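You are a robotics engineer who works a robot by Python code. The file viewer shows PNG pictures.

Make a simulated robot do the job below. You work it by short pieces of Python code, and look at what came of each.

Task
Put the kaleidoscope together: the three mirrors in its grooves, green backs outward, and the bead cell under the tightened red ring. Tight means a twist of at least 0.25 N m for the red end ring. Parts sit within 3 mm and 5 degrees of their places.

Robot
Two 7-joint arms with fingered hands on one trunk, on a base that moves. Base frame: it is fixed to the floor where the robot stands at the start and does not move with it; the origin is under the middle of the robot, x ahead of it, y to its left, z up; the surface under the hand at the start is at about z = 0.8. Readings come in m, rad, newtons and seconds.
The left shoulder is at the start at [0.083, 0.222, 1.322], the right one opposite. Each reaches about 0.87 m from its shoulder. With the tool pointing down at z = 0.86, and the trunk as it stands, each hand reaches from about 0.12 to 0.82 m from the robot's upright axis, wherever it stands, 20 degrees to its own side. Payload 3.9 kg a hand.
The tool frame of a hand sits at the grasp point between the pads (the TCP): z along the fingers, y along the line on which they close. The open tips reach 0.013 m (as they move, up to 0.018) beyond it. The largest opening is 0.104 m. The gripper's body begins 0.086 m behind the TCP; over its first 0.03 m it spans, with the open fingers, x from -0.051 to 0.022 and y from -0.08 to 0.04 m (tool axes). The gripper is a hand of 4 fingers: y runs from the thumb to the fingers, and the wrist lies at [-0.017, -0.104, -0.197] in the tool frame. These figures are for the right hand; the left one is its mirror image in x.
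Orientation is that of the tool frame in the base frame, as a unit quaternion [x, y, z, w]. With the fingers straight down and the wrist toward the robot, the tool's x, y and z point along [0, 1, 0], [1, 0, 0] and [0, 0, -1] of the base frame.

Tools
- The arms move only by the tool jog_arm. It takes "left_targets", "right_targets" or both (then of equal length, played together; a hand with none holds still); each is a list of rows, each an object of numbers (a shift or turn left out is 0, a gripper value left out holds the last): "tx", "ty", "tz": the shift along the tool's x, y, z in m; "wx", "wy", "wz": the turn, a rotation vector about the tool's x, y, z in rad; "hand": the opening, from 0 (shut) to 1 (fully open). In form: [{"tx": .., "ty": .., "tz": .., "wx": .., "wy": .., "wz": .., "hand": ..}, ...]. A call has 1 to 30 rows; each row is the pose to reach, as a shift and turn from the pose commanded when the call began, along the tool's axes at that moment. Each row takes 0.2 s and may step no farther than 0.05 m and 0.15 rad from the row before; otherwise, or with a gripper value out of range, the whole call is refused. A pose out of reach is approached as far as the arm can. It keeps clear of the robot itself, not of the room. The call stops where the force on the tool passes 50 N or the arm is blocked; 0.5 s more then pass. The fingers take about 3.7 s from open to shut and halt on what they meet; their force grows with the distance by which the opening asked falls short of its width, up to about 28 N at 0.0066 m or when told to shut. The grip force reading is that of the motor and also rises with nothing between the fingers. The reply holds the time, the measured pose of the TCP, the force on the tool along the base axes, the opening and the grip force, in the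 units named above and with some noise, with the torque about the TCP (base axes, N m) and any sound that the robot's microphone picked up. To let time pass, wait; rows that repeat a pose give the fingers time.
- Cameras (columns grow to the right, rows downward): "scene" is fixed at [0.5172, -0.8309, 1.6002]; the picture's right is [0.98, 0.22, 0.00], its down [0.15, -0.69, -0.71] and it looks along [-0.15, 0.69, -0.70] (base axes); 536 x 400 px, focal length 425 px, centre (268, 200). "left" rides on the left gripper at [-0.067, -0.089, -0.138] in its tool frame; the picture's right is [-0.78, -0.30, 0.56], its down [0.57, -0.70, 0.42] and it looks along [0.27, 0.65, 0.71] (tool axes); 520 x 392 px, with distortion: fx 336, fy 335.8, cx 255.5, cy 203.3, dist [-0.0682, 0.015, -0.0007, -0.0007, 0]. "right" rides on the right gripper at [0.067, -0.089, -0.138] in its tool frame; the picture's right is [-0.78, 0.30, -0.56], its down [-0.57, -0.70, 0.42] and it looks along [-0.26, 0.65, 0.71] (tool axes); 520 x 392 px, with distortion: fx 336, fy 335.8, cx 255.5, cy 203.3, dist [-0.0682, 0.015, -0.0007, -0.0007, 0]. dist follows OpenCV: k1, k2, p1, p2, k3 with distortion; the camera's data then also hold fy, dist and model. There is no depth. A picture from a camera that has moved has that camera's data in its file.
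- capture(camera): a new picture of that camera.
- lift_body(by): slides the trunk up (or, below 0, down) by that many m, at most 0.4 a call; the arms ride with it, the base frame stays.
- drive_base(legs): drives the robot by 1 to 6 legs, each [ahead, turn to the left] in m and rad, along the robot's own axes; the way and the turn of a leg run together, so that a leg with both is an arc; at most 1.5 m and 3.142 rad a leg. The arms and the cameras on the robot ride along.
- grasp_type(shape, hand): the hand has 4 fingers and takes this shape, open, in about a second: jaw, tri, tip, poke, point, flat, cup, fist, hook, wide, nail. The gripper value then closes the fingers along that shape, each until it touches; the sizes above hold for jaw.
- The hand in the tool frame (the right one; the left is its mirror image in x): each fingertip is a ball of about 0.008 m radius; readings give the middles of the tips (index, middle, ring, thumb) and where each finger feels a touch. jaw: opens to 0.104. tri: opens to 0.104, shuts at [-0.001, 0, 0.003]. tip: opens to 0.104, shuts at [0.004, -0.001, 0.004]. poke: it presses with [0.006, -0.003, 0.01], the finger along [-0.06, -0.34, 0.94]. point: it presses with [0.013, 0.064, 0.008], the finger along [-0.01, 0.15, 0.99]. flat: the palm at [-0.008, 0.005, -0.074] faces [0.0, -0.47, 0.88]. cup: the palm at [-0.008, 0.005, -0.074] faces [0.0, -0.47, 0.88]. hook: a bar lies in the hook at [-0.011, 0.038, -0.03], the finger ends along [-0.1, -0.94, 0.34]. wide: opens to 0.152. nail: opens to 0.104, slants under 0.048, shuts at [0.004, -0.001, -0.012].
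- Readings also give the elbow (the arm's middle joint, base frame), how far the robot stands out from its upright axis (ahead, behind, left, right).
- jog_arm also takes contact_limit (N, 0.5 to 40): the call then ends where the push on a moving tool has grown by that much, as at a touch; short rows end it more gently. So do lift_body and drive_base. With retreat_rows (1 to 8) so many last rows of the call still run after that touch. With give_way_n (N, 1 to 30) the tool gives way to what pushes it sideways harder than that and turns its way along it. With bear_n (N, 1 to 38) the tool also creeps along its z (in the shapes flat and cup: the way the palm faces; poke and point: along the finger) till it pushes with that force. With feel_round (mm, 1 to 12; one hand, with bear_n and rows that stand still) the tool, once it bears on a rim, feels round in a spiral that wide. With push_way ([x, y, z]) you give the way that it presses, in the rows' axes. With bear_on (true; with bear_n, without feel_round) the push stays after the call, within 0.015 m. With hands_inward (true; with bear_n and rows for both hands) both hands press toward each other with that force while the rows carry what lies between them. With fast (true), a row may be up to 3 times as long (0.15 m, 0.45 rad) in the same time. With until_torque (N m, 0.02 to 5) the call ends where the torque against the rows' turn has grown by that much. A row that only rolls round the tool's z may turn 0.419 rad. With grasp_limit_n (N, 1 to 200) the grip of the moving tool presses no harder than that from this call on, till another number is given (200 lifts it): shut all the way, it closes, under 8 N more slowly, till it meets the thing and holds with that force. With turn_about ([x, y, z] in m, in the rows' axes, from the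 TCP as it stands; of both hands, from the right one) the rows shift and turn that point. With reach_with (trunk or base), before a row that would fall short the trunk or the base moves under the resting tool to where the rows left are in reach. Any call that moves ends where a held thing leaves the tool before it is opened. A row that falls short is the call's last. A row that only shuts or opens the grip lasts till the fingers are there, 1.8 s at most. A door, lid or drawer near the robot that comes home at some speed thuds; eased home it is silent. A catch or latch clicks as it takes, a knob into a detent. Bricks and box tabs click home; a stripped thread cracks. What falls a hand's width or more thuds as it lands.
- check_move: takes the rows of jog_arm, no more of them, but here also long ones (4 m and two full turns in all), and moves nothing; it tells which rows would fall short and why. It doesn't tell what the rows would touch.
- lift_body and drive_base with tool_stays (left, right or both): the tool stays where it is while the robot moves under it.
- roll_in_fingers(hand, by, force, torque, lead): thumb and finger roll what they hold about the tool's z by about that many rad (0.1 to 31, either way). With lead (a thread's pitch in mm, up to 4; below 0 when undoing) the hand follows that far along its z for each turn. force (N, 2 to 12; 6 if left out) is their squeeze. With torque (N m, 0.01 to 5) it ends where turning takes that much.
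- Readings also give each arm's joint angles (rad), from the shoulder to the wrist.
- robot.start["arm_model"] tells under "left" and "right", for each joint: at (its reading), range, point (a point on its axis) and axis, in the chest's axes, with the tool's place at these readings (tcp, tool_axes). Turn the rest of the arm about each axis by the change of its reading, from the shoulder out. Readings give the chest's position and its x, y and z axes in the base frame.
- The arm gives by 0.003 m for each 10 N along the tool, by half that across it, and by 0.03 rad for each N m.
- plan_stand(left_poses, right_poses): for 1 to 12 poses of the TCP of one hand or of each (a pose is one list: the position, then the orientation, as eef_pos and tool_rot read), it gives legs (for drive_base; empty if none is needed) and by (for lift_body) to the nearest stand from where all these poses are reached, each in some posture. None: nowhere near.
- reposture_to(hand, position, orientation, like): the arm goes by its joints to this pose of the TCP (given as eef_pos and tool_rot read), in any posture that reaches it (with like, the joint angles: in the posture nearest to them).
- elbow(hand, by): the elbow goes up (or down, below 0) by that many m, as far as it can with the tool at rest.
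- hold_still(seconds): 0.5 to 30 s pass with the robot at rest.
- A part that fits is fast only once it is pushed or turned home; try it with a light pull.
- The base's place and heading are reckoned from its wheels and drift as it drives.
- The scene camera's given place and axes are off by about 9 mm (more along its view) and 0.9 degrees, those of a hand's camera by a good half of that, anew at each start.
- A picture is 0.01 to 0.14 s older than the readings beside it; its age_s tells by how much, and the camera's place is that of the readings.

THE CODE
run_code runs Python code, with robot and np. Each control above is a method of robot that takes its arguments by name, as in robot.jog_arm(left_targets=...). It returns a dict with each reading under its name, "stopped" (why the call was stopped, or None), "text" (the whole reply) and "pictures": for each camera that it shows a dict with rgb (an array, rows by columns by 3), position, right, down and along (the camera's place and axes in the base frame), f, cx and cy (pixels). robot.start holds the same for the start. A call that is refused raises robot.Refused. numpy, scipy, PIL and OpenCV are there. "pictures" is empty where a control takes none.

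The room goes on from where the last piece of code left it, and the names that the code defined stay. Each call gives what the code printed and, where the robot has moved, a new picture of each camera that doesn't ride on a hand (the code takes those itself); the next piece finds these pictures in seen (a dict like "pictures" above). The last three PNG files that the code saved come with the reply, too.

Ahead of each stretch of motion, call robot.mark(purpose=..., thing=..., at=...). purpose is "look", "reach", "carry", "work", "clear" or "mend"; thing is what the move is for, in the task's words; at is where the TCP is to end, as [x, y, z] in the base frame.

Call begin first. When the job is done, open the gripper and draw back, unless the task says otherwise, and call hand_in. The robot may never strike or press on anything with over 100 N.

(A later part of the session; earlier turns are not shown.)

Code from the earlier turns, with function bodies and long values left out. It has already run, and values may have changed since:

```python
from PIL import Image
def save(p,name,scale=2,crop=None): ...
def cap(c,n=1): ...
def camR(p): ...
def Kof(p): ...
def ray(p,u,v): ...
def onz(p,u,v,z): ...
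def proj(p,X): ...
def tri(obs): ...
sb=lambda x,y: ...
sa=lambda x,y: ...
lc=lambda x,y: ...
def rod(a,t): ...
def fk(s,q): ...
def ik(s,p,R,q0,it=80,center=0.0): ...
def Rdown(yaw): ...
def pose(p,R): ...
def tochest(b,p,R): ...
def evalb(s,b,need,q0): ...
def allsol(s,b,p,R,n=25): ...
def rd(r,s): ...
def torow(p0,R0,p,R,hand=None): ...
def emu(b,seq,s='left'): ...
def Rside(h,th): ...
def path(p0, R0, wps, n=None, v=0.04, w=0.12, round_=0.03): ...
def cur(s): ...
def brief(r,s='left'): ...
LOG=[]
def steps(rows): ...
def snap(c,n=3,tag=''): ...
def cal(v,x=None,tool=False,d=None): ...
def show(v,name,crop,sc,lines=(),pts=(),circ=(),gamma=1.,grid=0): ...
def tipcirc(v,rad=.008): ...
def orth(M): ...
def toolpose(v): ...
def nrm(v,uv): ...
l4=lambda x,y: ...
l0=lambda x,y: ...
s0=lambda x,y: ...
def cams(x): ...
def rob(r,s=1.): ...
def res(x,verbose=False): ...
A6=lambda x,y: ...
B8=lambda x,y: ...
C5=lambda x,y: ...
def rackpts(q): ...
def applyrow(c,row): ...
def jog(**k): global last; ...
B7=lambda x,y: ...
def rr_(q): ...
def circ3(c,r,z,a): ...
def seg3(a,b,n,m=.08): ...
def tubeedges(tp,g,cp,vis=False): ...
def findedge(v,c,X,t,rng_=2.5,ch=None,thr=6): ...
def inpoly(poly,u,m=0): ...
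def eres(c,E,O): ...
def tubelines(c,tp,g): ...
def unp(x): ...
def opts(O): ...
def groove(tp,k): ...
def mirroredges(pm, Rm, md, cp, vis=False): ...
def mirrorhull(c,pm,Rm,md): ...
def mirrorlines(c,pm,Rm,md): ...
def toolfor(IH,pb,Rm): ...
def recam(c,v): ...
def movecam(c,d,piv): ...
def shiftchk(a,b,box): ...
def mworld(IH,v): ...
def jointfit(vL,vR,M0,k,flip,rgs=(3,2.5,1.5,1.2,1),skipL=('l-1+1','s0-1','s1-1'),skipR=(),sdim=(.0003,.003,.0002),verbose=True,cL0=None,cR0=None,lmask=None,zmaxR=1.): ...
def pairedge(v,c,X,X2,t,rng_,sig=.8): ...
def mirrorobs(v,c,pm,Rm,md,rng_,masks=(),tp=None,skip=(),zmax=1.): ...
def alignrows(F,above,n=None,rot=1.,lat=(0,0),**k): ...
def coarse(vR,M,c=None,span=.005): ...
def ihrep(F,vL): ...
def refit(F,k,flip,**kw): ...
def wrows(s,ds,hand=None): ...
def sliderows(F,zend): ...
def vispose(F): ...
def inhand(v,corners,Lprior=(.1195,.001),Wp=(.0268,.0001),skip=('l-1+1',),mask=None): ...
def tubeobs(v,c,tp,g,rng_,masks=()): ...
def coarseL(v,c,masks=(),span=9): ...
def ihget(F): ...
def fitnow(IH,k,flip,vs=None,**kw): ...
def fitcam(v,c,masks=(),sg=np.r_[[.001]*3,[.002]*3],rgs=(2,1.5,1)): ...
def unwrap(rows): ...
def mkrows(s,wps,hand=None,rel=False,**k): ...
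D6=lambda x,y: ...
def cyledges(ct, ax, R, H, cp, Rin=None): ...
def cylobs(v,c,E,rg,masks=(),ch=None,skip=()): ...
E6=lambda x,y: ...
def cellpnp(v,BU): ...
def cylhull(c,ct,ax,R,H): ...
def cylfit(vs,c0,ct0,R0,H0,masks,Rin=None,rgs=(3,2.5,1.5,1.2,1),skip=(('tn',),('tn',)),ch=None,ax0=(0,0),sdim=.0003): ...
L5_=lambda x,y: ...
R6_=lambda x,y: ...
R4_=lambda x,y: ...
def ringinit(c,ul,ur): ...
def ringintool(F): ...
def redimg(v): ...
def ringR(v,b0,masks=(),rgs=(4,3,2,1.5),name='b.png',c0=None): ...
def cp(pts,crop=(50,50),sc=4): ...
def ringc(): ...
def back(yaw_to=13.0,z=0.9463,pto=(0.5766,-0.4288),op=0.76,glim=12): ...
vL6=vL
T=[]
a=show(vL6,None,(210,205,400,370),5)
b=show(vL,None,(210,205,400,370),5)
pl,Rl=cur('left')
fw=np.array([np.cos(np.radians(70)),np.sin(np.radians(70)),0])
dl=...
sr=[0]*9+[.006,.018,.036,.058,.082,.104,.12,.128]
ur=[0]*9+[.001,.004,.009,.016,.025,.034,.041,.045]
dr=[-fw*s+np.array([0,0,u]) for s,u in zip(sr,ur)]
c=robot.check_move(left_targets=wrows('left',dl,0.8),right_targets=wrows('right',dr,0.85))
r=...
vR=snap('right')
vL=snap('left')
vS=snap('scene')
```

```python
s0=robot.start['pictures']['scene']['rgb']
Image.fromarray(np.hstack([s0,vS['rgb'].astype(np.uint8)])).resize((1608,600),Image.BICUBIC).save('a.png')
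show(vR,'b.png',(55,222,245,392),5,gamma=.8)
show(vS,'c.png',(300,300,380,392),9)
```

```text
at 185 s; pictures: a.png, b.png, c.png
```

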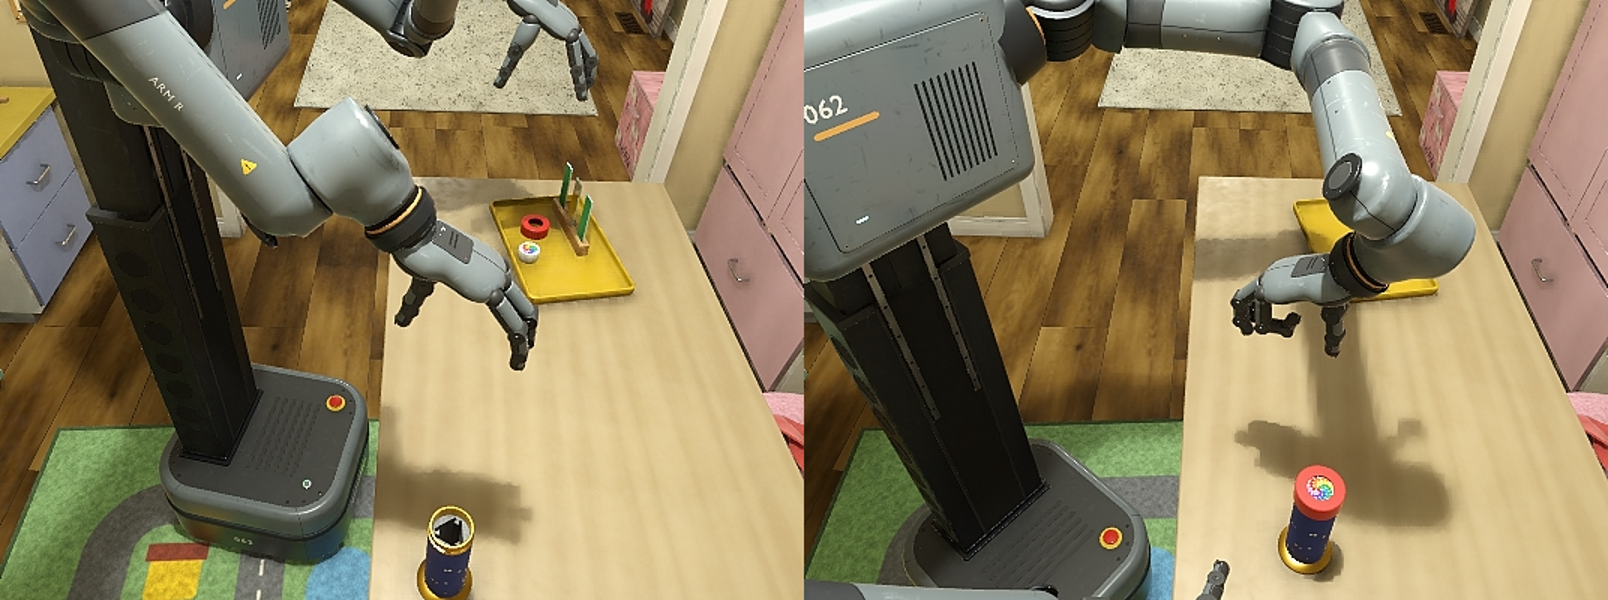

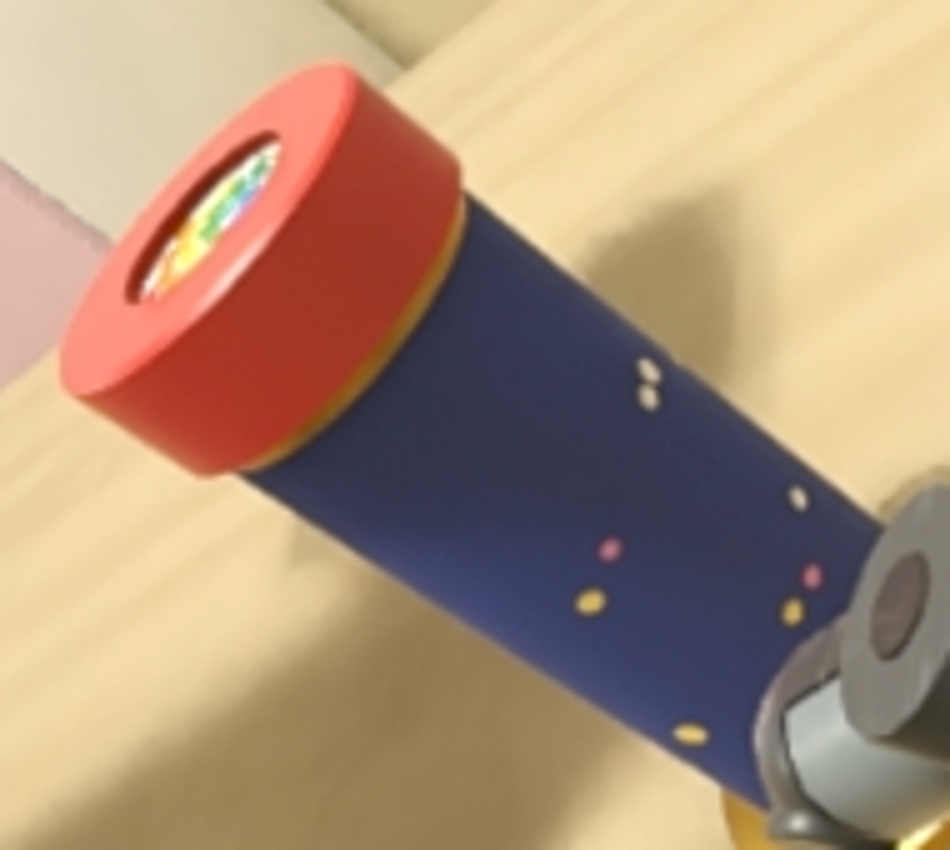

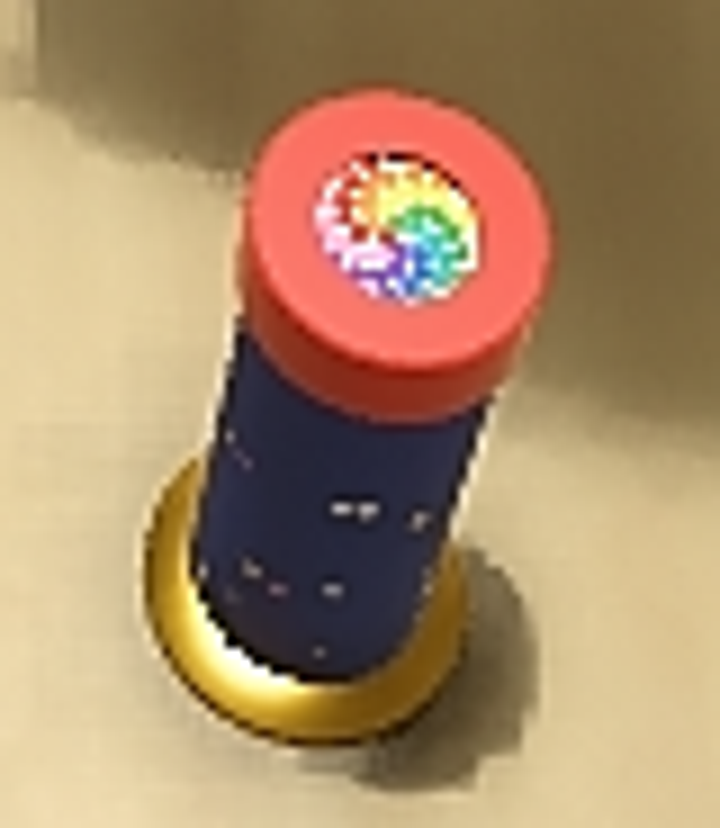

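Request:
hand_in()

```text
Handed in.
```

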